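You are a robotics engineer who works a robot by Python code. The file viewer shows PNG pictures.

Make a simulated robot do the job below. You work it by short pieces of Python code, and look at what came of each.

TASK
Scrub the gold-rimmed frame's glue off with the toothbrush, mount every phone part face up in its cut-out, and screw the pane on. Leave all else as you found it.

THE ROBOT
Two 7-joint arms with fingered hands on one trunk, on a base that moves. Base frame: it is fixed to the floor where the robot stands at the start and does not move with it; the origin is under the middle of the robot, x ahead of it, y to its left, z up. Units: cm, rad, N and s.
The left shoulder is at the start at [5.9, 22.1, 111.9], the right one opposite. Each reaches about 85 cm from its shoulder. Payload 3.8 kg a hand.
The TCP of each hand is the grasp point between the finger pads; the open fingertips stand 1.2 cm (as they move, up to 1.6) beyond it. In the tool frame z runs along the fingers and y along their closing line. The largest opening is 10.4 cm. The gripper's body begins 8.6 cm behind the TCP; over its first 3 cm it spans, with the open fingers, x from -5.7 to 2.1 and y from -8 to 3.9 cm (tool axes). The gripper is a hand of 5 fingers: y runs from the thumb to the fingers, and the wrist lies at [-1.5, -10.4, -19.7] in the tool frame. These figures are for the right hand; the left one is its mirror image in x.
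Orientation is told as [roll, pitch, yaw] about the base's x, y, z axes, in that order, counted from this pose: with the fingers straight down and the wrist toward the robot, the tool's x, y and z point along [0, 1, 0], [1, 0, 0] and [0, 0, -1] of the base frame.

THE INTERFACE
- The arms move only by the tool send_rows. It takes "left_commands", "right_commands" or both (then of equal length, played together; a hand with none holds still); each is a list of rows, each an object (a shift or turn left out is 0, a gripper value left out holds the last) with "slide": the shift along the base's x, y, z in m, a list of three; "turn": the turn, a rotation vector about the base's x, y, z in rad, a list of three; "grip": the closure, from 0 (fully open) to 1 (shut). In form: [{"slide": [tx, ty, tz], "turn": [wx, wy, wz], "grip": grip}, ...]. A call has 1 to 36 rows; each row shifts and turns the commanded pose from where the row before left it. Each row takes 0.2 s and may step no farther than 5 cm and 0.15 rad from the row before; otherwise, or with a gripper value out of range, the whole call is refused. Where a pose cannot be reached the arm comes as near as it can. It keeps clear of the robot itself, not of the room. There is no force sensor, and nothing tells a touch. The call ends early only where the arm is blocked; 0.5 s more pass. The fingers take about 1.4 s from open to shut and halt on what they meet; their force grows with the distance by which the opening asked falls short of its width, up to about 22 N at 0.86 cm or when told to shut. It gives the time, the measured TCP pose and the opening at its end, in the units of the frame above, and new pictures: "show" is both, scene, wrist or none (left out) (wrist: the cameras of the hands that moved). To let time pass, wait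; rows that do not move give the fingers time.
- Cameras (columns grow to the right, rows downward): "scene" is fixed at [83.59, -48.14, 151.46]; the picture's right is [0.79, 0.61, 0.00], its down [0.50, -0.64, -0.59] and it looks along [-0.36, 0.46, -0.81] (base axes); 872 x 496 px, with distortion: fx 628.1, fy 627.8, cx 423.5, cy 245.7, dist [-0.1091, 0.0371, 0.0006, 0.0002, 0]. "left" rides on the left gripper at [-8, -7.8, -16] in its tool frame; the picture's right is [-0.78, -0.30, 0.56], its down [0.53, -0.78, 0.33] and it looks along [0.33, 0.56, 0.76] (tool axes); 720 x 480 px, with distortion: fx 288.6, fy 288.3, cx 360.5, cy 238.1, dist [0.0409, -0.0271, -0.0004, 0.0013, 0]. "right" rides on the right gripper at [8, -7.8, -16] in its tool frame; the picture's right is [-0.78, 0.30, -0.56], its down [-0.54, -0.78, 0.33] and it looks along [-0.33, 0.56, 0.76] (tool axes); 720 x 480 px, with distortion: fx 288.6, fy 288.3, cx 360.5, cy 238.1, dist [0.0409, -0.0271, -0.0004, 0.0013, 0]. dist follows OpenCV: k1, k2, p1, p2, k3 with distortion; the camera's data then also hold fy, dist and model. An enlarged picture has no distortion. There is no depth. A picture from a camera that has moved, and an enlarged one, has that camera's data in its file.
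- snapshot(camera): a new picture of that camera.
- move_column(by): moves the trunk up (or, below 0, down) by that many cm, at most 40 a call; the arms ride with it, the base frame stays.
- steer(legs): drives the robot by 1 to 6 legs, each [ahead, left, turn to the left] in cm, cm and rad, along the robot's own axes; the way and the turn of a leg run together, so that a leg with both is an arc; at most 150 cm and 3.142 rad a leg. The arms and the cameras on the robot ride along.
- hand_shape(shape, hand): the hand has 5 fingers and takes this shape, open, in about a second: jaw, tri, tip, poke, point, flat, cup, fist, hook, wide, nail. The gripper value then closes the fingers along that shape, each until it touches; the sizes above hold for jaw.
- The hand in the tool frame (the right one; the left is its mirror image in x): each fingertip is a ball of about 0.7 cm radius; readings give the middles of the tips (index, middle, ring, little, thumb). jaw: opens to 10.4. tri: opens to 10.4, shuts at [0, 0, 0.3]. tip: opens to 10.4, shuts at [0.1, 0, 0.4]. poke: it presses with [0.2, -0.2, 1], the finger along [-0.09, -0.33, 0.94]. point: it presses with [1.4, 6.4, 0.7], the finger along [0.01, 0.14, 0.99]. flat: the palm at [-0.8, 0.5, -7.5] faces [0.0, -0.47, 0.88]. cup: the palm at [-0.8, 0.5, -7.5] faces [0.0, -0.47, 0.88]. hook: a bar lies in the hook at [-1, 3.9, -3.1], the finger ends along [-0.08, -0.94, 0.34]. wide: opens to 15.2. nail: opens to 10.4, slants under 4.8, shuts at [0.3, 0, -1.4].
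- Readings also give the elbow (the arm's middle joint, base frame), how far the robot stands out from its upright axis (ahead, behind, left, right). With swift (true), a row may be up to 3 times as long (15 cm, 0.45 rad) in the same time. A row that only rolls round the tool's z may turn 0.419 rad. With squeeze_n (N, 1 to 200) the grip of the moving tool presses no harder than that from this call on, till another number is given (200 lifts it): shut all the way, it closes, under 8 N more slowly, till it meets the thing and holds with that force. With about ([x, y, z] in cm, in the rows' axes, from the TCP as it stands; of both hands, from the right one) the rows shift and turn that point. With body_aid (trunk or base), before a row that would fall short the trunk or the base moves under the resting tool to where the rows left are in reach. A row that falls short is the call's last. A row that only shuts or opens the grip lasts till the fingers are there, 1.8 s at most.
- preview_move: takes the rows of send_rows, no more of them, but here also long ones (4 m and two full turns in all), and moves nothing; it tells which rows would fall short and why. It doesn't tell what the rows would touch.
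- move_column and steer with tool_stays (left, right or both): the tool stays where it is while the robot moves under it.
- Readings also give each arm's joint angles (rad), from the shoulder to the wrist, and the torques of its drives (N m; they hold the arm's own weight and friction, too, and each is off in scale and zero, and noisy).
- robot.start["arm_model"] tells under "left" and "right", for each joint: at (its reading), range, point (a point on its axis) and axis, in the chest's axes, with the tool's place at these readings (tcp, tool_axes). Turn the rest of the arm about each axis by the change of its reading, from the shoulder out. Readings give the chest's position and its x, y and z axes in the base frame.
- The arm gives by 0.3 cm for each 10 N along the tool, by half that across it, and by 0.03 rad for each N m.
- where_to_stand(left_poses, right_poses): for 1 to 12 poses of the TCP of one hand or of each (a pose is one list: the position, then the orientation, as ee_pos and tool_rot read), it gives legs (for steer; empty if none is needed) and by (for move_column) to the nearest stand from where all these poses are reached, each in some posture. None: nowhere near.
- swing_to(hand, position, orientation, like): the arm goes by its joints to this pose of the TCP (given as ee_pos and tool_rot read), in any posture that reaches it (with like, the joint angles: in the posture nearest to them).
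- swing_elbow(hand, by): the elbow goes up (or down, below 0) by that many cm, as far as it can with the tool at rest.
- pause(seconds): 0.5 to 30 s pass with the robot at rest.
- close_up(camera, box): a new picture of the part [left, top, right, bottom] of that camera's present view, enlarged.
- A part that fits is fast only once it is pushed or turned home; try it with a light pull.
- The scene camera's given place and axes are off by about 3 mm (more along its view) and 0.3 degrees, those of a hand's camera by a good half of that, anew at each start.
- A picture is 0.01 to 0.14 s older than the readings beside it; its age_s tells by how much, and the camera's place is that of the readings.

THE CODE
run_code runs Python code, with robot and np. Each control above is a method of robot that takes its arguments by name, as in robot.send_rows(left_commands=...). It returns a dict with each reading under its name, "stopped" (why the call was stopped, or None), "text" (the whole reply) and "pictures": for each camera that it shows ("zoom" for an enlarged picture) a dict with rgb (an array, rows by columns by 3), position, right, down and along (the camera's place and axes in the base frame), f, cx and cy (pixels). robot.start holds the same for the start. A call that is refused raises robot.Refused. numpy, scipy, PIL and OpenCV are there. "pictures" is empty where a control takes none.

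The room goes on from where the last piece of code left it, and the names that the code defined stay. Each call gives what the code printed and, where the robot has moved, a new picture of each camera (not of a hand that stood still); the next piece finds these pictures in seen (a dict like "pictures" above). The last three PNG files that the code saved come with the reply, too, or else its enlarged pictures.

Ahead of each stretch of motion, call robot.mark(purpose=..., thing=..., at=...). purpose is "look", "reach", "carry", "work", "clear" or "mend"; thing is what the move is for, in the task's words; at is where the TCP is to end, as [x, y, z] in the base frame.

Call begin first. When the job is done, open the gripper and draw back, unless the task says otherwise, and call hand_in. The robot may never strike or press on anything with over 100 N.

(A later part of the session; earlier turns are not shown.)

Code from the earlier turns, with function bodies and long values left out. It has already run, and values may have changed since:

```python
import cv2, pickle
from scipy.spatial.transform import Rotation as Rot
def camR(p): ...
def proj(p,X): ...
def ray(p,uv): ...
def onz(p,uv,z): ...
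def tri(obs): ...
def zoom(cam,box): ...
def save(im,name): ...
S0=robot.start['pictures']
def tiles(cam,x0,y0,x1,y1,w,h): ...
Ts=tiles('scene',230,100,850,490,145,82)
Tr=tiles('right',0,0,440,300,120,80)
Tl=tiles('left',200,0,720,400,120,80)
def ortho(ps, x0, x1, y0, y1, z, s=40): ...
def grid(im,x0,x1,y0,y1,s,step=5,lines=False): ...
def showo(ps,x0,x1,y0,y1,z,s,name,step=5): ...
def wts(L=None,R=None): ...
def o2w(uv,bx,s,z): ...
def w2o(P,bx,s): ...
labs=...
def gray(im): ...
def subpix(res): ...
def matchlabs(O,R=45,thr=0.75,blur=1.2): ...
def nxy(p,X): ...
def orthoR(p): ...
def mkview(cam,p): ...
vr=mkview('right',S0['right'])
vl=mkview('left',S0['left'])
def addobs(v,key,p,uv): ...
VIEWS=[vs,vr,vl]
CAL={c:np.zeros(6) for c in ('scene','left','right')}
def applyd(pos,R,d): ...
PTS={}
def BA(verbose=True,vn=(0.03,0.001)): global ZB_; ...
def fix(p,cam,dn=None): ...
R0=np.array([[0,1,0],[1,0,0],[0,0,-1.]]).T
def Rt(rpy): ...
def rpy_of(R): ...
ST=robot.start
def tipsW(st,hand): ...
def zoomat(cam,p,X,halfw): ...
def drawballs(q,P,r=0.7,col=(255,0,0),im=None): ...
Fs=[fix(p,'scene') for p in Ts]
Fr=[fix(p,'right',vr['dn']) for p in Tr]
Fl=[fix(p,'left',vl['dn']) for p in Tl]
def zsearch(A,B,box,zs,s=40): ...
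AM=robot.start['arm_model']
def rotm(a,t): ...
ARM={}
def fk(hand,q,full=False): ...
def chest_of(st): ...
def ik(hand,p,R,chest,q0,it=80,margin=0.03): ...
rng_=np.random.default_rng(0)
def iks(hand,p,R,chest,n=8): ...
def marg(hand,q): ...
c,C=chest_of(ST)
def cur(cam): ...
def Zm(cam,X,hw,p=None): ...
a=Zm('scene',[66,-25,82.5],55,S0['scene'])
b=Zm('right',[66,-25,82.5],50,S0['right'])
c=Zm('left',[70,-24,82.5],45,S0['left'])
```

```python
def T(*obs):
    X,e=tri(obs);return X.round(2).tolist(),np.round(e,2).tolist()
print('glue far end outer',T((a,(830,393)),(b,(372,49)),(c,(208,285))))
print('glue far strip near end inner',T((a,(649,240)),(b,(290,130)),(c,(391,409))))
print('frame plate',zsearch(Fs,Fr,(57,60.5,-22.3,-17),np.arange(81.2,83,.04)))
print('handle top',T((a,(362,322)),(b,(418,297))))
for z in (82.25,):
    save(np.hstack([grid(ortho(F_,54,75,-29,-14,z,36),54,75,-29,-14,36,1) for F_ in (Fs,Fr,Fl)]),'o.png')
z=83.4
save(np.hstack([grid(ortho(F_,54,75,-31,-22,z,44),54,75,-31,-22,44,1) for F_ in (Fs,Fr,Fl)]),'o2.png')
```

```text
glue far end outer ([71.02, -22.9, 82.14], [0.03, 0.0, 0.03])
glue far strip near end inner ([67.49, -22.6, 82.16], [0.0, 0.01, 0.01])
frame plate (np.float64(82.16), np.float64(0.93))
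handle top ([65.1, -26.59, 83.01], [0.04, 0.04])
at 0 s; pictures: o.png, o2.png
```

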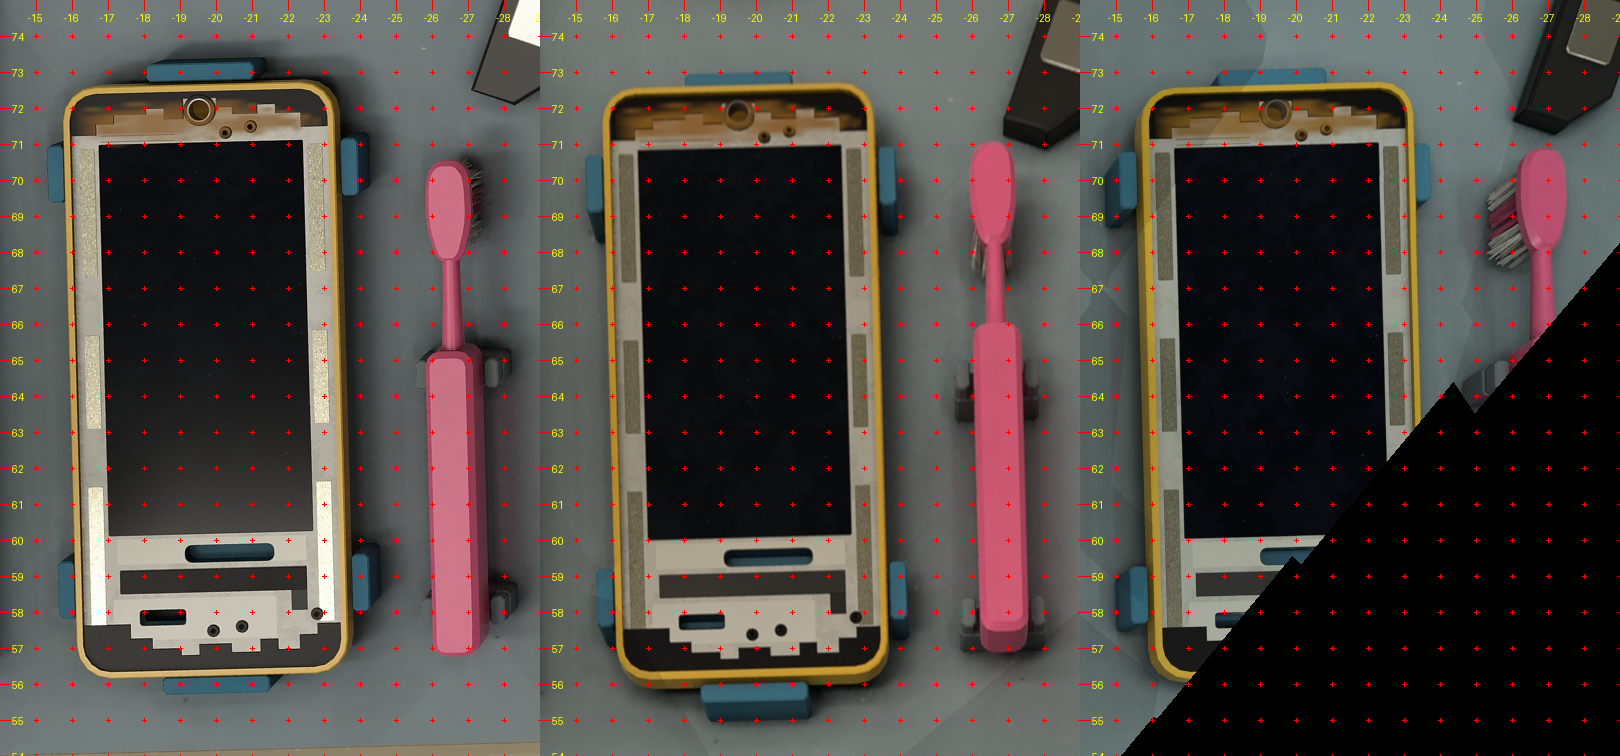

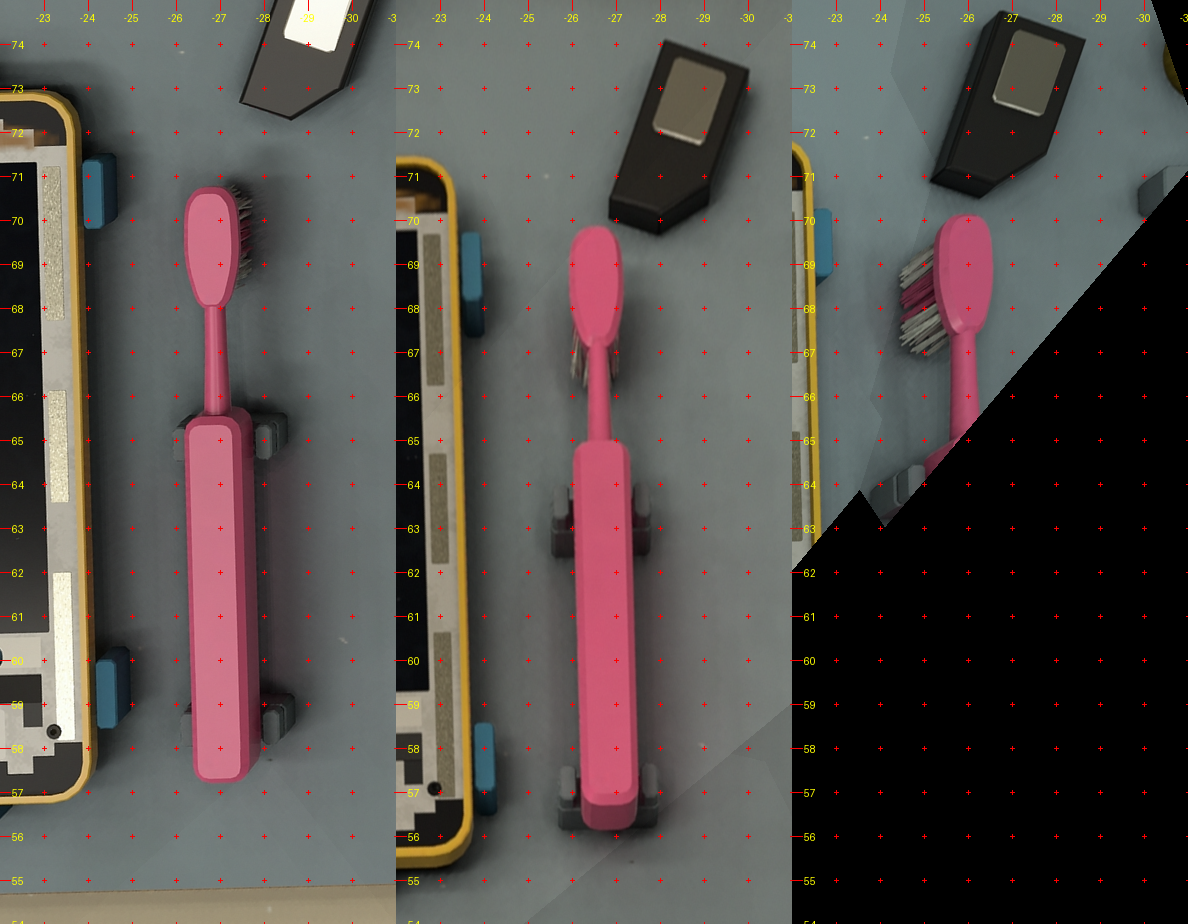

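```python
from scipy.spatial.transform import Slerp
def Rz(a): return Rot.from_rotvec([0,0,a]).as_matrix()
def RV(v): return Rot.from_rotvec(v).as_matrix()
def Y(deg): return Rz(np.radians(deg))@R0
CMD={h_:[np.array(ST[h_+'_ee_pos'],float),Rt(ST[h_+'_tool_rot'])] for h_ in ('left','right')}
GR={'left':0.,'right':0.}
def upd(r):
    global ST
    if 'left_ee_pos' in r: ST=r
    if r.get('stopped'): print('STOPPED',r['stopped'])
    return r
def pose(h_): return np.array(ST[h_+'_ee_pos'],float),Rt(ST[h_+'_tool_rot'])
def sync(*hs):
    for h_ in hs or ('left','right'): CMD[h_]=list(pose(h_))
def plan(hand,wps,v=4.0,w=0.135,rad=2.5,acc=1.3,start=None,n=None):
    """wps: list of (pos,R or None,grip or None[,speed cm/row]) -> poses per row"""
    p0,Rs=CMD[hand] if start is None else start
    P=[np.array(p0,float)];Q=[Rs];G=[GR[hand]];V=[]
    for wp in wps:
        P.append(np.array(wp[0],float));Q.append(Q[-1] if wp[1] is None else wp[1]);G.append(G[-1] if len(wp)<3 or wp[2] is None else wp[2]);V.append(wp[3] if len(wp)>3 else v)
    P=np.array(P);k=len(P)-1
    sl=Slerp(np.arange(k+1),Rot.from_matrix(np.array(Q)))
    L=[max(np.linalg.norm(P[i+1]-P[i]),np.linalg.norm(Rot.from_matrix(Q[i+1]@Q[i].T).as_rotvec())*v/w*0.5,1e-3) for i in range(k)]
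    u=np.linspace(0,k,k*200+1);X=np.stack([np.interp(u,np.arange(k+1),P[:,j]) for j in range(3)],1)
    for i in range(1,k):
        a_=min(.5,rad/L[i-1]);b_=min(.5,rad/L[i]);m=(u>i-a_)&(u<i+b_);t=np.where(u[m]<i,(u[m]-(i-a_))/a_*.5,.5+(u[m]-i)/b_*.5)[:,None]
        A=P[i]+(P[i-1]-P[i])*a_;B=P[i]+(P[i+1]-P[i])*b_
        X[m]=(1-t)**2*A+2*t*(1-t)*P[i]+t*t*B
    Rr=sl(u);dp=np.linalg.norm(np.diff(X,axis=0),axis=1);da=(Rr[1:]*Rr[:-1].inv()).magnitude()
    ds=np.maximum(np.maximum(dp,da*v/w),1e-6);vm=np.array(V)[np.minimum(u[:-1].astype(int),k-1)]
    vm=np.where(dp>1e-7,np.minimum(v,vm*ds/np.maximum(dp,1e-9)),v)
    sp=np.r_[0.3,np.minimum(vm[:-1],vm[1:]),0.15]
    for i in range(1,len(sp)): sp[i]=min(sp[i],np.sqrt(sp[i-1]**2+2*acc*ds[i-1]))
    for i in range(len(sp)-2,-1,-1): sp[i]=min(sp[i],np.sqrt(sp[i+1]**2+2*acc*ds[i]))
    t=np.r_[0,np.cumsum(ds/((sp[1:]+sp[:-1])/2))];N=max(1,int(np.ceil(t[-1]))) if n is None else n
    uu=np.clip(np.interp(np.linspace(0,t[-1],N+1)[1:],t,u),0,k)
    return [(np.array([np.interp(x,u,X[:,j]) for j in range(3)]),sl(x).as_matrix(),float(np.interp(x,np.arange(k+1),G))) for x in uu]
def torows(hand,poses,start=None):
    p,R=CMD[hand] if start is None else start;rows=[]
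    for q,Q,g in poses:
        rows.append({'slide':((q-p)/100).tolist(),'turn':Rot.from_matrix(Q@R.T).as_rotvec().tolist(),'grip':float(np.clip(g,0,1))});p,R=q,Q
    return rows
def prev(hand,poses):
    rows=[]
    step=int(np.ceil(len(poses)/36));ps=poses[::-1][::step][::-1]
    t=robot.preview_move(**{hand+'_commands':torows(hand,ps)})['text'].split('\n')[0];return t
def rep(h_):
    p,R=pose(h_);e=p-CMD[h_][0];er=Rot.from_matrix(R@CMD[h_][1].T).as_rotvec()
    print(h_,'t',ST['t'],'pos',p.round(2),'err',e.round(2),er.round(3),'open',ST[h_+'_opening'],'q',np.round(ST[h_+'_joint angles'],2),'elb',ST[h_+'_elbow'])
def play(quiet=False,**kw):
    hs={h_:kw.pop(h_) for h_ in ('left','right') if h_ in kw}
    N=max(len(x) for x in hs.values())
    for h_ in hs: hs[h_]=list(hs[h_])+[hs[h_][-1]]*(N-len(hs[h_]))
    nch=int(np.ceil(N/36));sz=int(np.ceil(N/nch))
    for i in range(0,N,sz):
        r=upd(robot.send_rows(**{h_+'_commands':torows(h_,hs[h_][i:i+sz]) for h_ in hs},**kw))
        for h_ in hs:
            q,Q,g=hs[h_][i:i+sz][-1];CMD[h_]=[q.copy(),Q.copy()];GR[h_]=g
        if r.get('stopped'):
            print(r['text'][:600])
            for h_ in hs: rep(h_)
            sync(*hs);raise RuntimeError('stopped')
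    if not quiet:
        for h_ in hs: rep(h_)
    return r
def go(hand,wps,sq=None,quiet=False,**kw):
    ex={} if sq is None else {'squeeze_n':sq}
    return play(quiet=quiet,**{hand:plan(hand,wps,**kw)},**ex)
def grip(hand,g,sq=None,n=1):
    ex={} if sq is None else {'squeeze_n':sq}
    r=play(**{hand:[(CMD[hand][0],CMD[hand][1],g)]*n},**ex);print('tips',ST[hand+'_fingertips']);return r
def track(hand,poses,chest=None,q=None):
    chest=chest or chest_of(ST);q=np.array(ST[hand+'_joint angles']) if q is None else q;out=[]
    for p,R,*_ in poses:
        q,e=ik(hand,p,R,chest,q);out.append((q,e))
    return out
c,C=chest_of(ST)
for bxy in ((12,0),(15,0),(18,0),(15,-5)):
    ch=(c+np.r_[bxy,0],C);st=(CMD['right'][0]+np.r_[bxy,0],CMD['right'][1])
    tl=RV([0,.12,0])
    ps=plan('right',[([62.6,-26.7,88],Y(91)),([62.6,-26.7,82.7],Y(91)),([49,-23,84],tl@Y(91)),([63,-16.5,84],tl@Y(91)),([49,-16.5,84],tl@Y(91)),([64.5,-19.7,82.3],Y(91)),([72,8.5,83],Y(91))],start=st)
    o=track('right',ps,ch);print(bxy,max(e for _,e in o).round(4),min(marg('right',q) for q,_ in o).round(2),o[-1][0].round(2))
```

```text
(12, 0) 0.0003 0.18 [ 1.33 -0.05 -0.89  0.73  1.33 -1.32 -1.04]
(15, 0) 0.0003 0.18 [ 1.24  0.06 -0.93  1.    1.32 -1.32 -0.9 ]
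(18, 0) 0.0002 0.18 [ 1.19  0.14 -0.97  1.2   1.31 -1.31 -0.79]
(15, -5) 0.0002 0.18 [ 1.29 -0.1  -0.93  0.82  1.28 -1.28 -0.92]
at 0 s; pictures: none, as the robot has not moved
```

```python
robot.mark(purpose='reach',thing='toothbrush',at=[62.6,-26.7,82.7])
r=upd(robot.steer(legs=[[16,0,0]]));print(r['text'])
r=upd(robot.hand_shape(shape='tri',hand='right'));print(ST['right_fingertips'],ST['right_opening'])
sync()
```

```text
t: 2.0
left_ee_pos: [71.73, 7.57, 100.06]
left_tool_rot: [0.001, -0.002, -0.005]
left_opening: 10.36
left_shape: jaw
left_fingertips: [[-0.61, 5.93, 0.3], [1.13, 5.89, 0.47], [2.77, 5.97, -0.08], [4.24, 5.66, -1.91], [-0.05, -5.91, 0.21]]
left_joint angles: [1.033, 0.103, -0.447, 1.824, 0.199, -1.969, 0.501]
left_joint torques: [13.9, 0.03, 3.34, 3.85, -0.31, 0.85, -0.12]
left_elbow: [45.52, 23.74, 94.7]
right_ee_pos: [56.86, -34.1, 102.07]
right_tool_rot: [-0.001, -0.003, -0.002]
right_opening: 10.37
right_shape: jaw
right_fingertips: [[0.6, 5.78, 0.32], [-1.08, 5.89, 0.4], [-2.78, 6.04, -0.03], [-4.23, 5.76, -1.86], [-0.05, -5.92, 0.21]]
right_joint angles: [0.73, 2.119, -0.4, 2.332, 1.693, -0.853, 0.627]
right_joint torques: [5.97, 4.64, 8.68, -1.52, -0.27, 1.06, 0.08]
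right_elbow: [16.27, -47.49, 125.39]
trunk travel left (down, up): [-20.0, 25.6]
robot x, y, heading: [15.55, 0.03, -0.007]
stands out: [63.8, 32.5, 29.9, 55.4]
chest position: [17.37, -0.05, 112.58]
chest axes: [[0.9854, -0.0033, -0.1701], [0.0034, 1.0, 0.0001], [0.1701, -0.0007, 0.9854]]
[[0.98, 5.76, 0.32], [-0.89, 5.84, 0.38], [-2.49, -0.77, -5.09], [-3.68, -0.86, -5.5], [-0.05, -5.92, 0.21]] 10.21
at 3 s; pictures: scene, right, left
```

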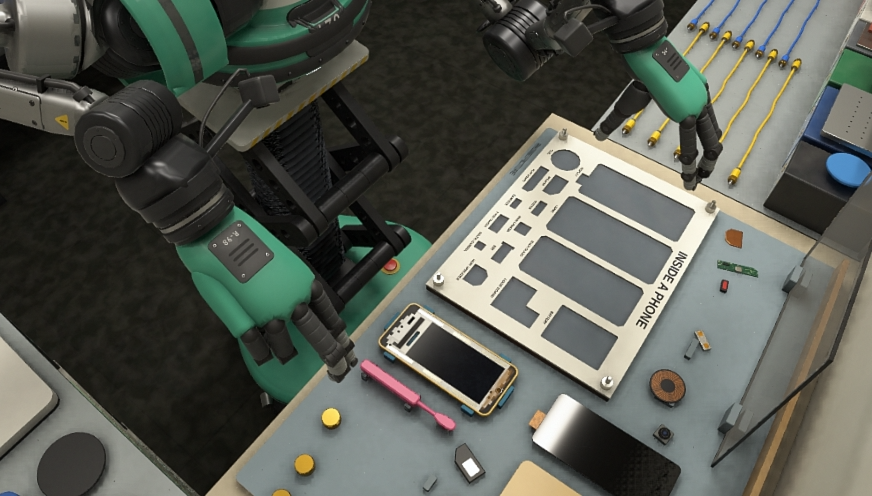

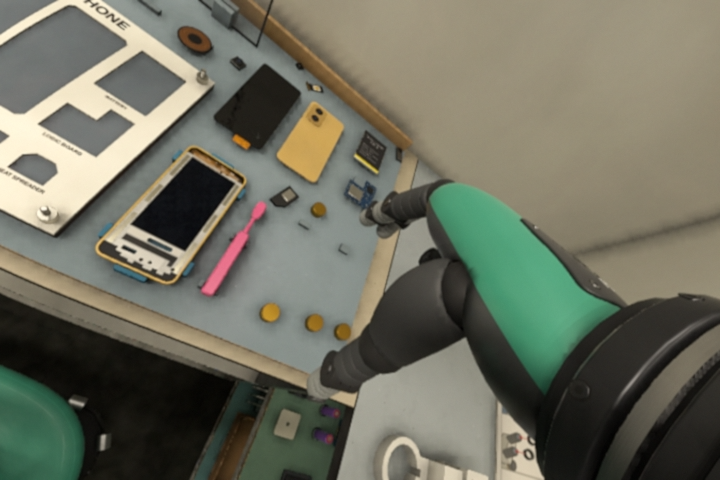

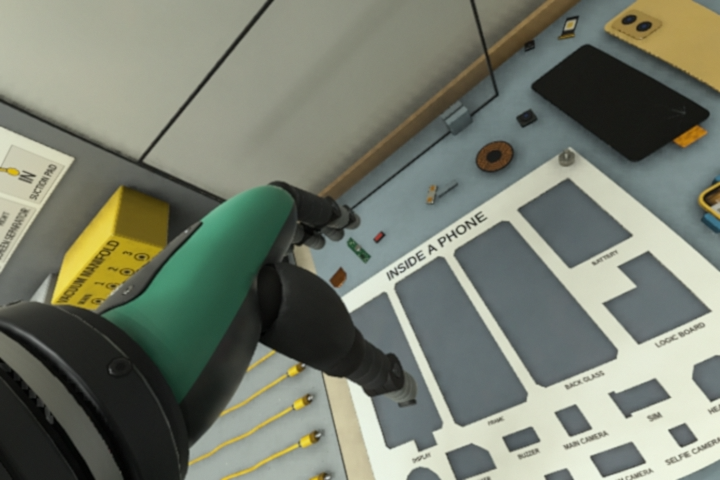

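```python
LS=40
def labbox(X,w,h_,R=0): return (X[0]-(h_+R+.5)/LS,X[0]+(h_+R+.5)/LS+1e-6,X[1]-(w+R+.5)/LS,X[1]+(w+R+.5)/LS+1e-6)
TEM={i:cv2.GaussianBlur(gray(ortho(Fs,*labbox(PTS[i],labs[i][2],labs[i][3]),ZB_,LS)),(0,0),0.8) for i in range(len(labs))}
def inview(cam,p,X,m=8):
    W,H=(872,496) if cam=='scene' else (720,480)
    c_=(np.array(X)-p['position'])@camR(p).T
    if c_[2]<1 or np.hypot(*c_[:2])/c_[2]>1.6: return False
    u,v=proj(p,X)[0];return m<u<W-m and m<v<H-m
def cover(cam,p,pts,hw=None):
    """zoom tiles covering the given points"""
    hw=hw or (72 if cam=='scene' else 60);out=[]
    for X in pts:
        if not inview(cam,p,X,3): continue
        ok=False
        for q in out:
            u,v=proj(q,X)[0];h_,w_=q['rgb'].shape[:2]
            if 0.18*w_<u<0.82*w_ and 0.18*h_<v<0.82*h_ and (np.array(X)-q['position'])@q['along']>0: ok=True;break
        if not ok: out.append(zoomat(cam,p,X,hw))
    return out
def boxpts(x0,x1,y0,y1,z,d=1.0):
    return [[x,y,z] for x in np.linspace(x0,x1,int((x1-x0)/d)+2) for y in np.linspace(y0,y1,int((y1-y0)/d)+2)]
def labview(cam,thr=0.85,R=20):
    p=cur(cam);pts=[]
    for i in TEM: pts+=[PTS[i]+[0,k*labs[i][2]/LS,0] for k in (0,-1,1)]
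    tl=cover(cam,p,pts);F=[fix(q,cam) for q in tl];v=mkview(cam,p);pf=fix(p,cam);offs=[]
    for i in TEM:
        if not F or not inview(cam,p,PTS[i]): continue
        b_=labbox(PTS[i],labs[i][2],labs[i][3],R);G=cv2.GaussianBlur(gray(ortho(F,*b_,ZB_,LS)),(0,0),0.8)
        if G.std()<1: continue
        x,y,m=subpix(cv2.matchTemplate(G,TEM[i],cv2.TM_CCOEFF_NORMED))
        if m>thr:
            X=PTS[i]+[-(y-R)/LS,-(x-R)/LS,0];v['obs'][i]=nxy(pf,X)[0];offs.append(X-PTS[i])
    if offs: print(cam,len(offs),'labels, mean off',np.mean(offs,0).round(3),'sd',np.std(offs,0).round(3))
    else: print(cam,'no labels')
    return v
for cam in ('left','right'):
    v=labview(cam);VIEWS.append(v)
    p=cur(cam);pp,RR=pose(cam);print(RR.T@(p['position']-pp),(camR(p)@RR).round(4).tolist())
    p=S0[cam];pp,RR=np.array(robot.start[cam+'_ee_pos']),Rt(robot.start[cam+'_tool_rot']);print(RR.T@(p['position']-pp),(camR(p)@RR).round(4).tolist())
BA()
v1l,v1r=VIEWS[-2:]
T1l=cover('left',cur('left'),boxpts(84,102,-35,25,81.3,2));T1r=cover('right',cur('right'),boxpts(55,102,-47,0,81.3,2))
print([v['dn'].round(4) for v in VIEWS[1:]])
save(np.zeros((8,8,3)),'x.png')
```

```text
left 13 labels, mean off [-0.027  0.01   0.   ] sd [0.023 0.017 0.   ]
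[ -7.96315424  -7.7222414  -16.09228581] [[-0.7754, -0.2964, 0.5576], [0.5358, -0.7763, 0.3324], [0.3343, 0.5565, 0.7606]]
[ -7.87789944  -7.62604619 -16.05816988] [[-0.7777, -0.2952, 0.5549], [0.5338, -0.7764, 0.335], [0.332, 0.5568, 0.7615]]
right 3 labels, mean off [-0.085  0.072  0.   ] sd [0.008 0.004 0.   ]
[  8.11845399  -7.81456866 -15.87378725] [[-0.7778, 0.2962, -0.5543], [-0.5324, -0.7791, 0.3309], [-0.3339, 0.5525, 0.7637]]
[  8.13397831  -7.61398619 -16.02576398] [[-0.7769, 0.2964, -0.5557], [-0.5339, -0.7778, 0.3314], [-0.334, 0.554, 0.7625]]
scene [-0.2542 -0.5181 -0.0628  0.0029 -0.0051 -0.002 ] +- [0.1599 0.1738 0.1955 0.0009 0.0014 0.0014]
left [-0.0061 -0.043   0.292  -0.0034  0.001   0.002 ] +- [0.1222 0.1202 0.1716 0.0014 0.0013 0.0014]
right [ 0.0358 -0.0037  0.1783 -0.002  -0.0003 -0.0022] +- [0.1236 0.1174 0.1673 0.0013 0.0013 0.0016]
zb 82.44222192425748 0.19107276594436287 rms 0.4325967440431173
{'cFR': [82.82, -12.39, 82.44], 'cNR': [55.92, -13.11, 82.44], 'pFR': [81.59, -11.23, 83.32], 'pNR': [57.07, -11.89, 83.33], 'sFR': [81.58, -11.22, 84.44], 'sNR': [57.07, -11.89, 84.43]}
[array([-0.004 ,  0.0047, -0.0098, -0.0002, -0.0006, -0.0003]), array([ 0.0108,  0.0029,  0.0316, -0.0002,  0.0002,  0.0005]), array([-0.011 , -0.0044, -0.0267, -0.0001, -0.    , -0.0002]), array([ 0.0053, -0.0048,  0.0124, -0.0001,  0.0005,  0.    ])]
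at 3 s; pictures: x.png
```

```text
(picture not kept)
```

```python
vl['tcp']=(np.array(robot.start['left_ee_pos']),Rt(robot.start['left_tool_rot']));vr['tcp']=(np.array(robot.start['right_ee_pos']),Rt(robot.start['right_tool_rot']))
v1l['tcp']=pose('left');v1r['tcp']=pose('right')
VN=(0.05,0.0015)
BA(vn=VN,verbose=False)
def refix():
    global Fs,Fr,Fl,F1l,F1r,ZM
    Fs=[fix(p,'scene') for p in Ts];Fr=[fix(p,'right',vr['dn']) for p in Tr];Fl=[fix(p,'left',vl['dn']) for p in Tl]
    F1l=[fix(p,'left',v1l['dn']) for p in T1l];F1r=[fix(p,'right',v1r['dn']) for p in T1r];ZM=ZB_-1.27
refix();print(ZB_)
z=ZB_+0.65
save(np.hstack([grid(ortho(F_,54,75,-31,-22,z,44),54,75,-31,-22,44,1) for F_ in (Fs,Fr,F1r)]),'o2.png')
robot.mark(purpose='reach',thing='toothbrush',at=[62.5,-26.65,82.85])
ps=plan('right',[([62.5,-26.65,90],Y(91.3),0.7),([62.5,-26.65,86.5],Y(91.3),0.77,2)])
print(len(ps),prev('right',ps))
play(right=ps);print(ST['right_fingertips'])
```

```text
82.42766157704472
16 every row is in reach
right t 6.6 pos [ 62.42 -26.67  86.35] err [-0.08 -0.02 -0.15] [ 0.003 -0.001 -0.002] open 2.38 q [ 0.83  1.05 -0.57  1.69  1.78 -1.51 -1.16] elb [33.4, -46.72, 100.5]
[[0.89, 1.76, 0.43], [-0.96, 1.95, 0.4], [-2.44, -0.68, -5.59], [-3.74, -0.76, -6.2], [-0.04, -2.03, 0.3]]
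at 7 s; pictures: scene, right, o2.png
```

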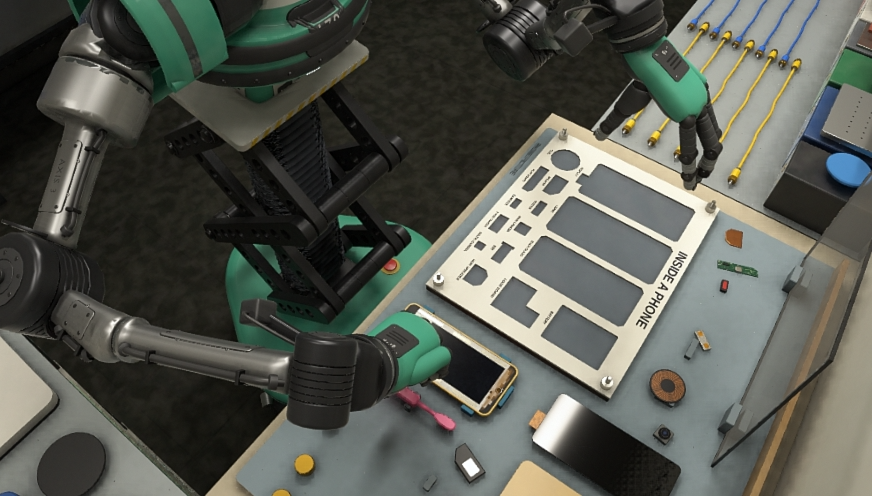

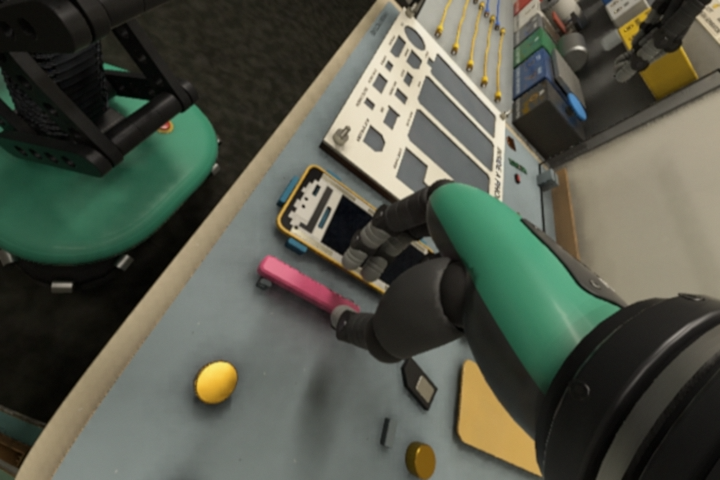

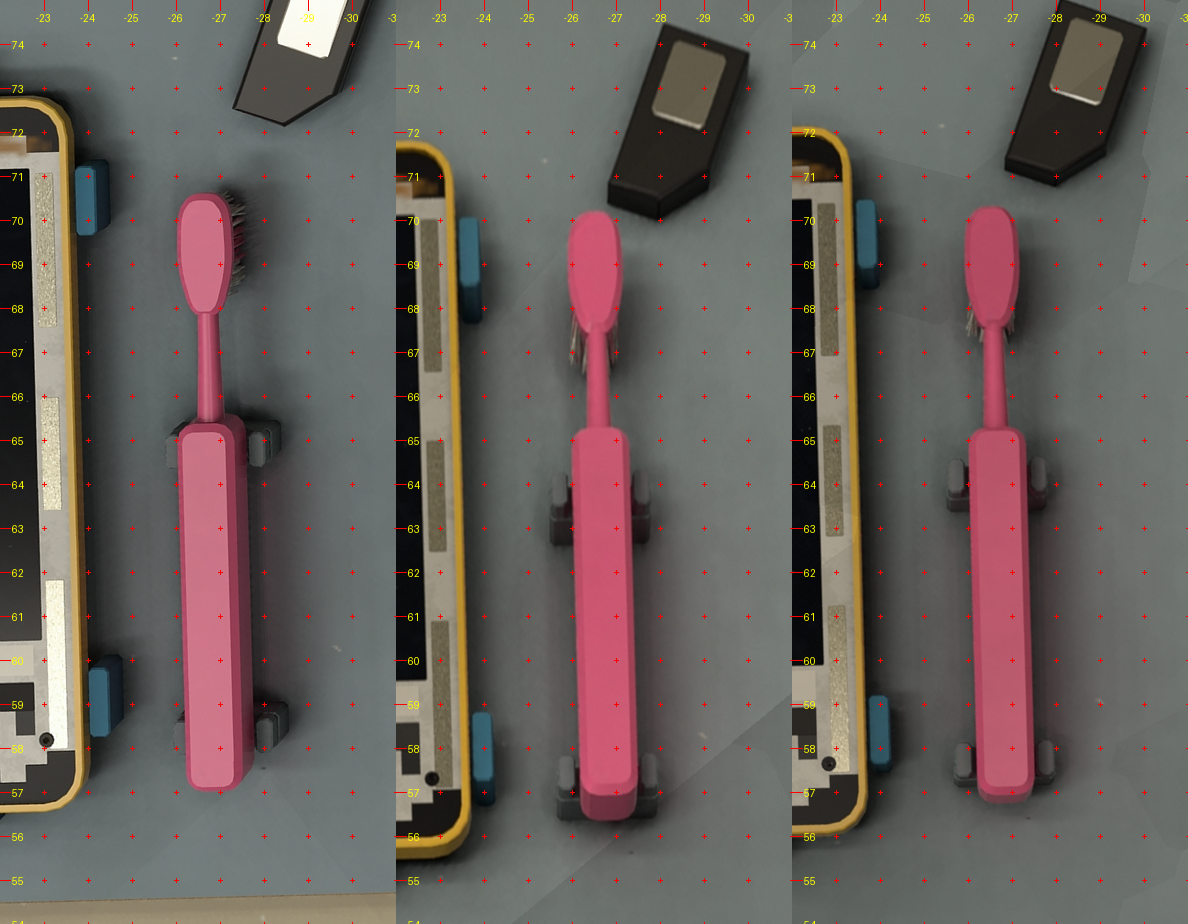

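```python
def addview(cam,ba=True,verbose=False):
    v=labview(cam);v['tcp']=pose(cam);v['dn']=np.zeros(6)
    if len(v['obs'])>=3:
        VIEWS.append(v)
        if ba: BA(vn=VN,verbose=verbose);refix()
    return v
v2=addview('right',verbose=True);print(v2['dn'].round(4))
p=cur('right');F2=[fix(q,'right',v2['dn']) for q in cover('right',p,boxpts(55,66,-30,-15,82.5,1.5))]
z=ZB_+0.65
save(np.hstack([grid(ortho(F_,54,70,-31,-22,z,50),54,70,-31,-22,50,1) for F_ in (Fs,F1r,F2)]),'o2.png')
def mounts(cam):
    out=[]
    for v in VIEWS:
        if v['cam']==cam and 'tcp' in v:
            pos,R=applyd(v['pos'],v['R'],CAL[cam]+v['dn']);p,Q=v['tcp'];out.append((Q.T@(pos-p),R@Q))
    return out
for m in mounts('right'): print(m[0].round(2),Rot.from_matrix(m[1]).as_rotvec().round(4))
```

```text
right 17 labels, mean off [-0.215  0.117  0.   ] sd [0.011 0.017 0.   ]
scene [-0.3915 -0.5837 -0.1187  0.0028 -0.0051 -0.0016] +- [0.1174 0.1199 0.1942 0.0009 0.0014 0.0015]
left [ 0.041   0.0155  0.1556 -0.0027  0.0009  0.0019] +- [0.1015 0.0837 0.1266 0.0016 0.0015 0.0016]
right [ 0.0646  0.123   0.0842 -0.0019 -0.0002 -0.0014] +- [0.0889 0.0758 0.1188 0.0013 0.0012 0.0016]
zb 82.49319019794402 0.1731903904508949 rms 0.40537918297263026
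{'cFR': [82.7, -12.46, 82.49], 'cNR': [55.79, -13.17, 82.49], 'pFR': [81.47, -11.3, 83.37], 'pNR': [56.95, -11.95, 83.38], 'sFR': [81.46, -11.29, 84.49], 'sNR': [56.94, -11.94, 84.48]}
[ 0.0114  0.012   0.0013  0.     -0.0001  0.0003]
[  8.    -7.66 -15.96] [ 0.673  -0.6656 -2.5075]
[  7.97  -7.83 -15.79] [ 0.6728 -0.6646 -2.5097]
[  7.85  -7.83 -15.96] [ 0.6718 -0.6664 -2.508 ]
at 7 s; pictures: o2.png
```

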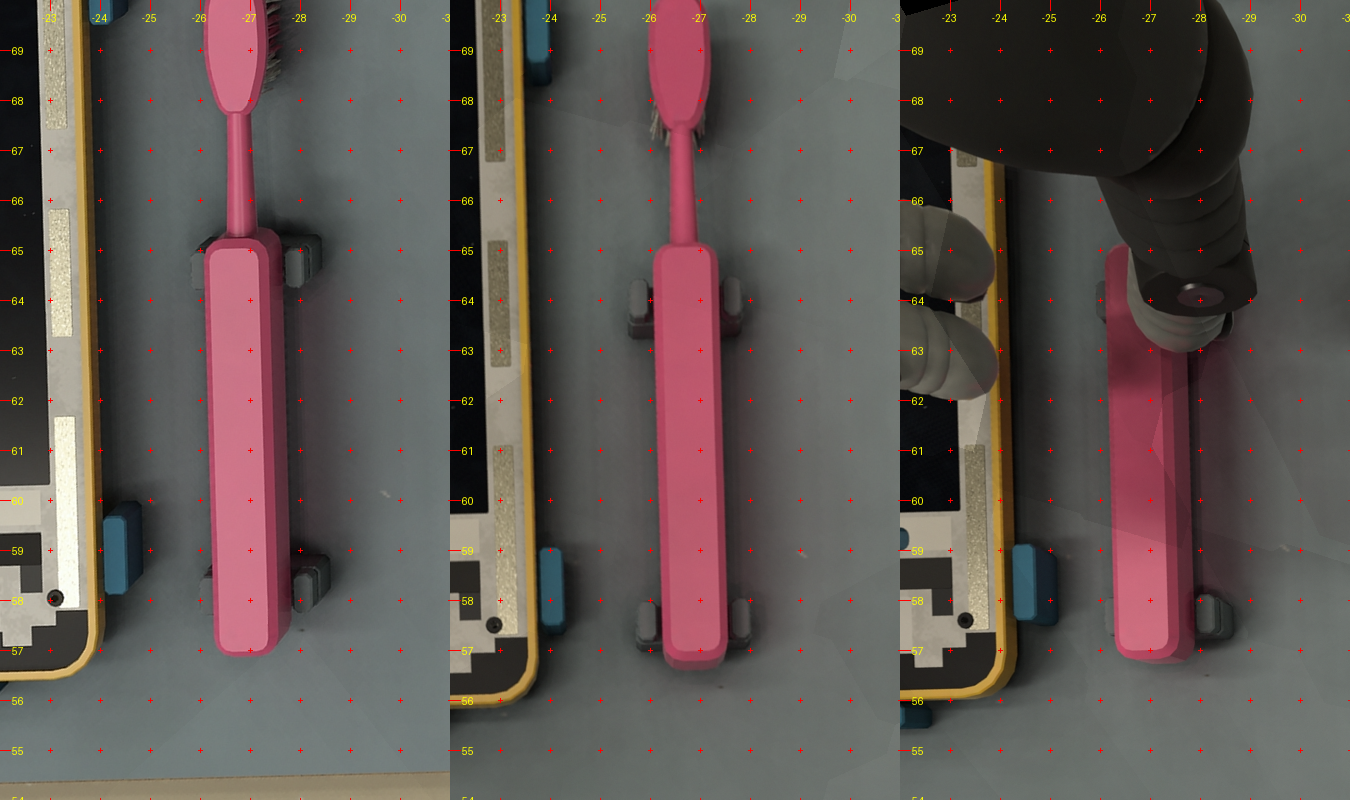

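```python
go('right',[([62.3,-26.73,82.95],Y(91.3),0.77,1.5)])
grip('right',1.0)
BRUSH=(CMD['right'][0].copy(),CMD['right'][1].copy());BRm=pose('right')
a=Zm('right',[62.3,-26.7,82.5],110);b=Zm('scene',[66,-26.7,82.5],72)
```

```text
right t 8.0 pos [ 62.24 -26.69  82.76] err [-0.06  0.04 -0.19] [ 0.002  0.003 -0.003] open 2.41 q [ 0.77  1.04 -0.58  1.68  1.75 -1.46 -1.22] elb [32.22, -46.39, 99.88]
right t 9.1 pos [ 62.25 -26.7   82.78] err [-0.05  0.03 -0.17] [ 0.002  0.001 -0.003] open 0.97 q [ 0.77  1.04 -0.58  1.68  1.75 -1.46 -1.22] elb [32.22, -46.39, 99.88]
tips [[0.94, 1.08, 0.41], [-0.94, 1.12, 0.37], [-2.44, -0.71, -5.64], [-3.6, -0.81, -6.33], [0.0, -1.12, 0.31]]
at 9 s; pictures: scene, right, 343_zoom.png, 345_zoom.png
```

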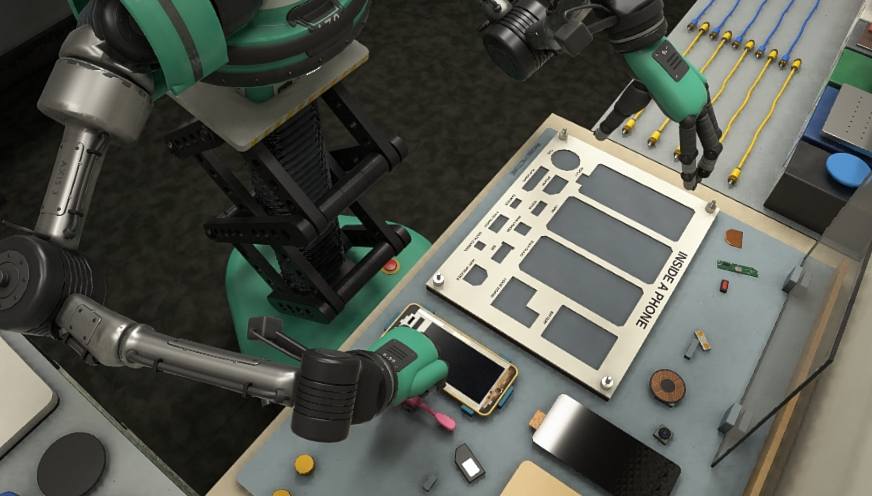

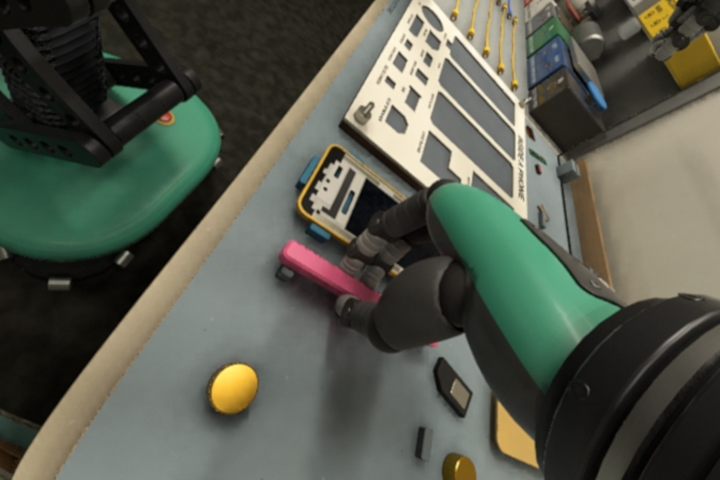

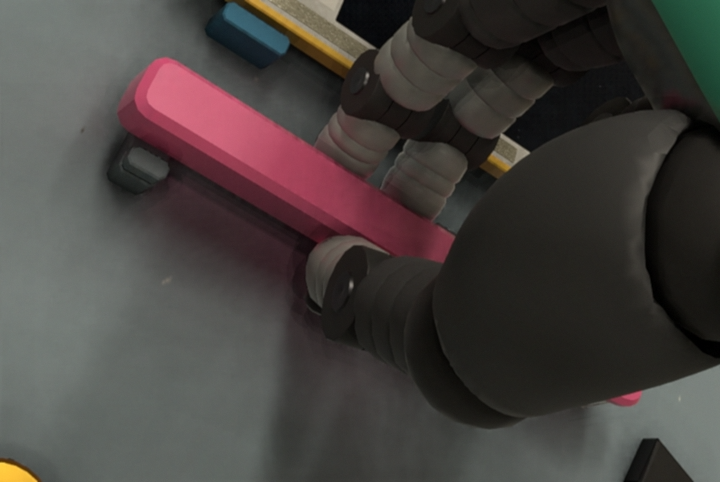

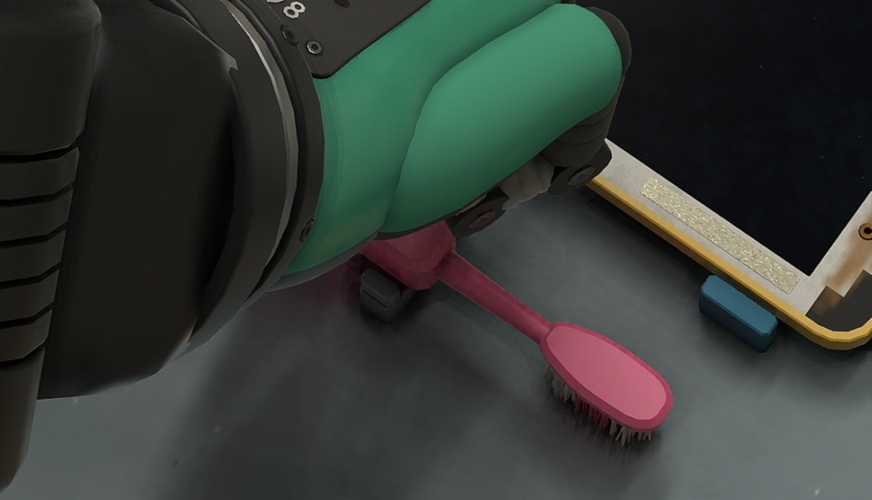

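```python
zp=zsearch(Fs,Fr,(57,60.5,-22.3,-17),np.arange(81.9,82.7,.02));print(zp)
ZP=zp[0]
save(np.hstack([grid(ortho(F_,55,74,-25,-14.5,ZP,60),55,74,-25,-14.5,60,1) for F_ in (Fs,F1r)]),'o2.png')
```

```text
(np.float64(82.28), np.float64(0.95))
at 9 s; pictures: o2.png
```

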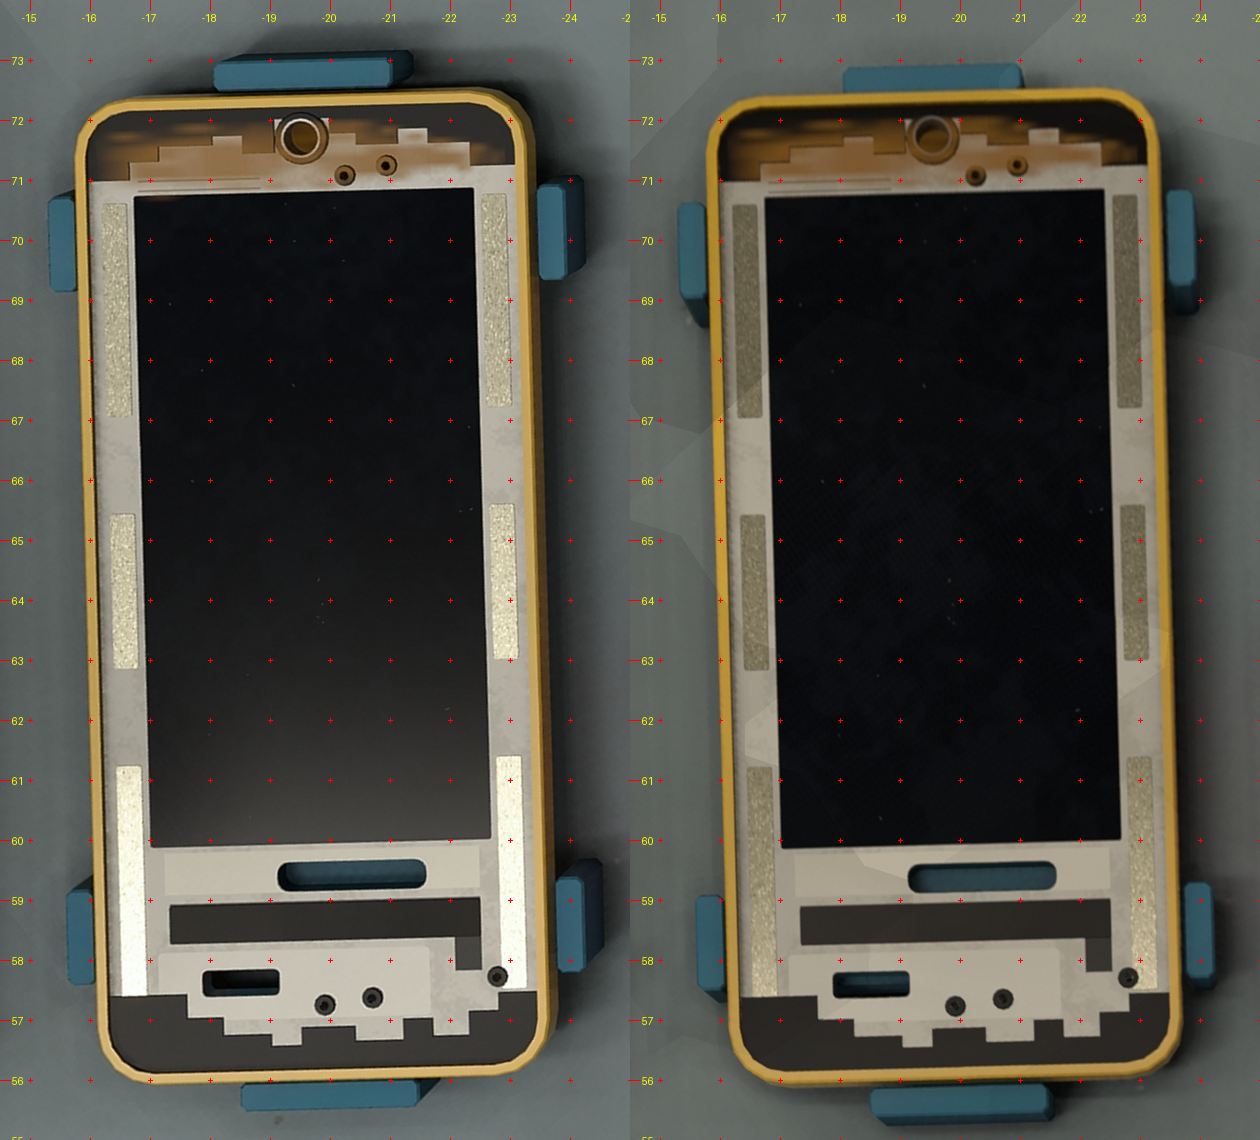

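```python
Bt=BRm[1].T@(np.array([69.15,-26.6,81.65])-BRm[0])
SAG=np.array([0.05,-0.03,0.17])
def brushpose(x,y,dz,tilt=5):
    R=Rz(np.radians(1.3))@RV([0,np.radians(tilt),0])@Y(90)
    return np.array([x,y,ZP+1.05*np.sin(np.radians(tilt))+dz])-R@Bt+SAG,R
rowR=lambda x:-22.73+(x-70.8)*0.025+0.15
rowL=lambda x:-16.39+(x-70.6)*0.025-0.15
robot.mark(purpose='carry',thing='toothbrush',at=brushpose(70.2,rowR(70.2),0)[0].tolist())
p0=CMD['right'][0]
go('right',[(p0+[0,0,2.6],None,1,1.5),brushpose(70.2,rowR(70.2),1.5)+(1,2.5),brushpose(70.2,rowR(70.2),-0.2)+(1,0.7)],rad=1.2)
a=Zm('scene',[69,-22.7,82.5],72)
def stroke(row,xa,xb,dz,n=6,tilt=5):
    t=(1-np.cos(np.pi*np.arange(1,n+1)/n))/2
    return [brushpose(x,row(x),dz,tilt)+(1.,) for x in xa+(xb-xa)*t]
robot.mark(purpose='work',thing="frame's glue",at=brushpose(57,rowR(57),0)[0].tolist())
play(right=stroke(rowR,70.2,57,-0.2,7)+stroke(rowR,57,70.2,-0.2,7)+stroke(rowR,70.2,57,-0.2,7))
b=Zm('scene',[64,-20,82.5],90);c=Zm('right',CMD['right'][0],110)
```

```text
right t 10.9 pos [ 63.51 -22.72  83.95] err [ 0.04  0.02 -0.11] [-0.003 -0.004 -0.002] open 0.71 q [ 0.89  0.9  -0.65  1.61  1.7  -1.55 -1.09] elb [35.97, -44.14, 99.09]
right t 15.6 pos [ 50.36 -22.81  84.03] err [ 0.09  0.26 -0.03] [-0.005  0.005 -0.002] open 0.71 q [ 0.48  1.37 -0.49  2.13  1.91 -1.24 -1.04] elb [25.85, -50.68, 105.93]
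at 16 s; pictures: scene, right, 349_zoom.png, 352_zoom.png, 354_zoom.png
```

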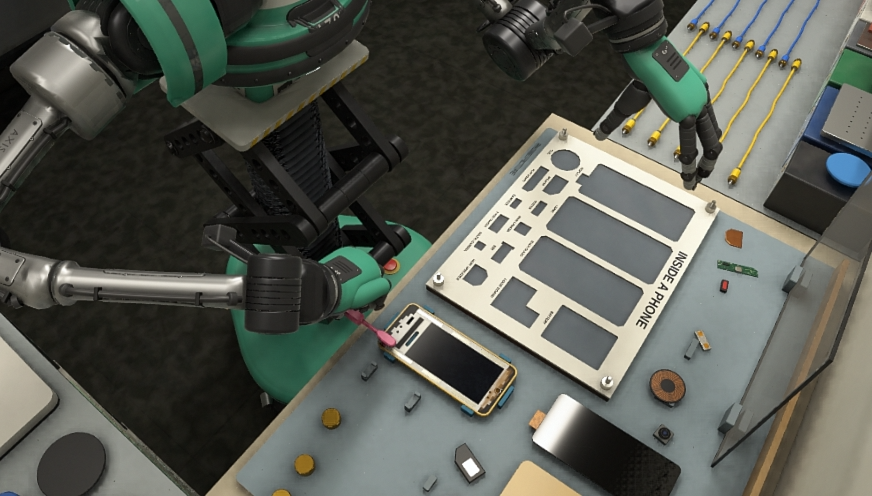

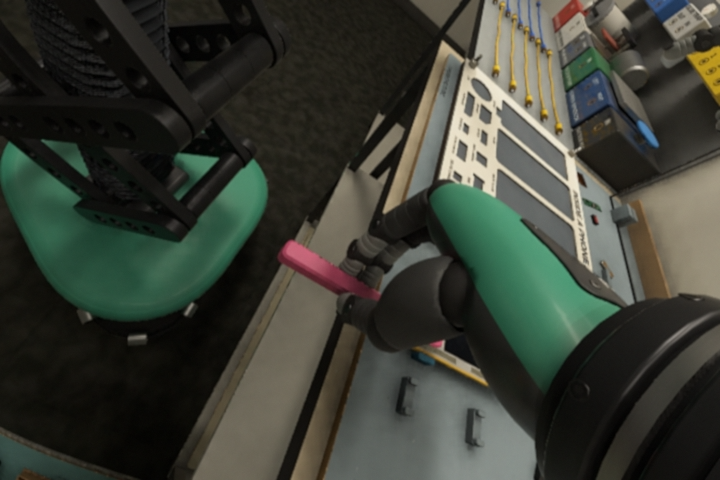

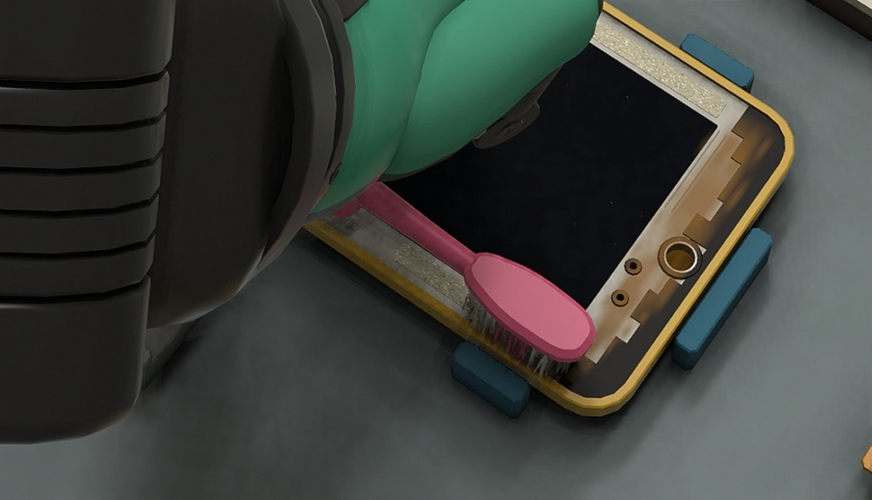

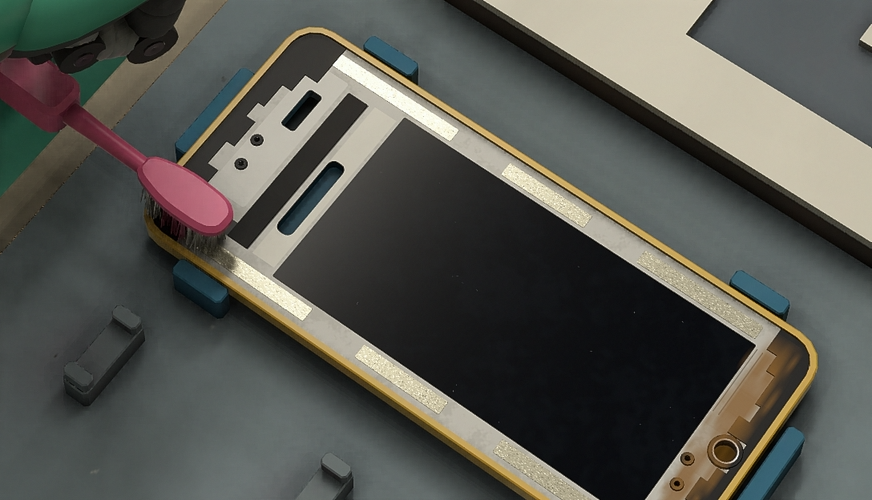

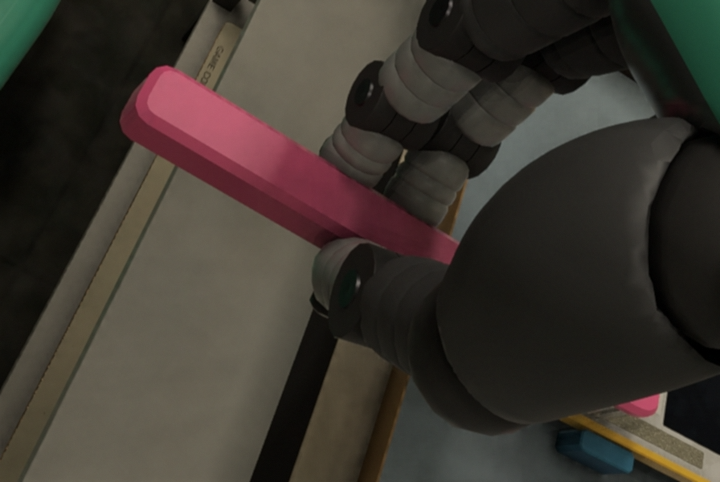

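```python
def now(cam,box,z,dn=None,d=1.0):
    p=cur(cam);return [fix(q,cam,dn) for q in cover(cam,p,boxpts(*box,z,d))]
N=now('scene',(55,74,-25,-14.5),ZP)
A=ortho(Fs,55,74,-25,-14.5,ZP,60);B=ortho(N,55,74,-25,-14.5,ZP,60)
save(np.hstack([A,B]),'o2.png')
for x0,x1 in ((67.5,70.5),(63.3,65.3),(59.5,61.2)):
    for row,o in ((rowR,-.15),(rowL,.15)):
        y=row((x0+x1)/2)+o;print(x0,round(y,1),ortho(Fs,x0,x1,y-.12,y+.12,ZP,60).mean((0,1)).round(),ortho(N,x0,x1,y-.12,y+.12,ZP,60).mean((0,1)).round(),ortho(Fs,x0,x1,y-.12,y+.12,ZP,60).std((0,1)).round(),ortho(N,x0,x1,y-.12,y+.12,ZP,60).std((0,1)).round())
q=Zm('scene',[56.5,-22.7,82.7],36);save(q['rgb'],'z.png')
```

```text
67.5 -22.8 [178. 170. 144.] [178. 170. 144.] [12. 12. 12.] [12. 12. 12.]
67.5 -16.4 [178. 171. 144.] [177. 170. 145.] [11. 11. 11.] [11. 11. 11.]
63.3 -22.9 [217. 209. 178.] [216. 208. 179.] [13. 13. 13.] [14. 14. 14.]
63.3 -16.5 [202. 195. 165.] [217. 210. 181.] [12. 12. 12.] [17. 17. 15.]
59.5 -23.0 [248. 247. 226.] [241. 237. 211.] [5. 5. 8.] [13. 13. 13.]
59.5 -16.6 [244. 241. 216.] [242. 241. 224.] [ 9. 11. 14.] [21. 22. 22.]
at 16 s; pictures: o2.png, z.png
```

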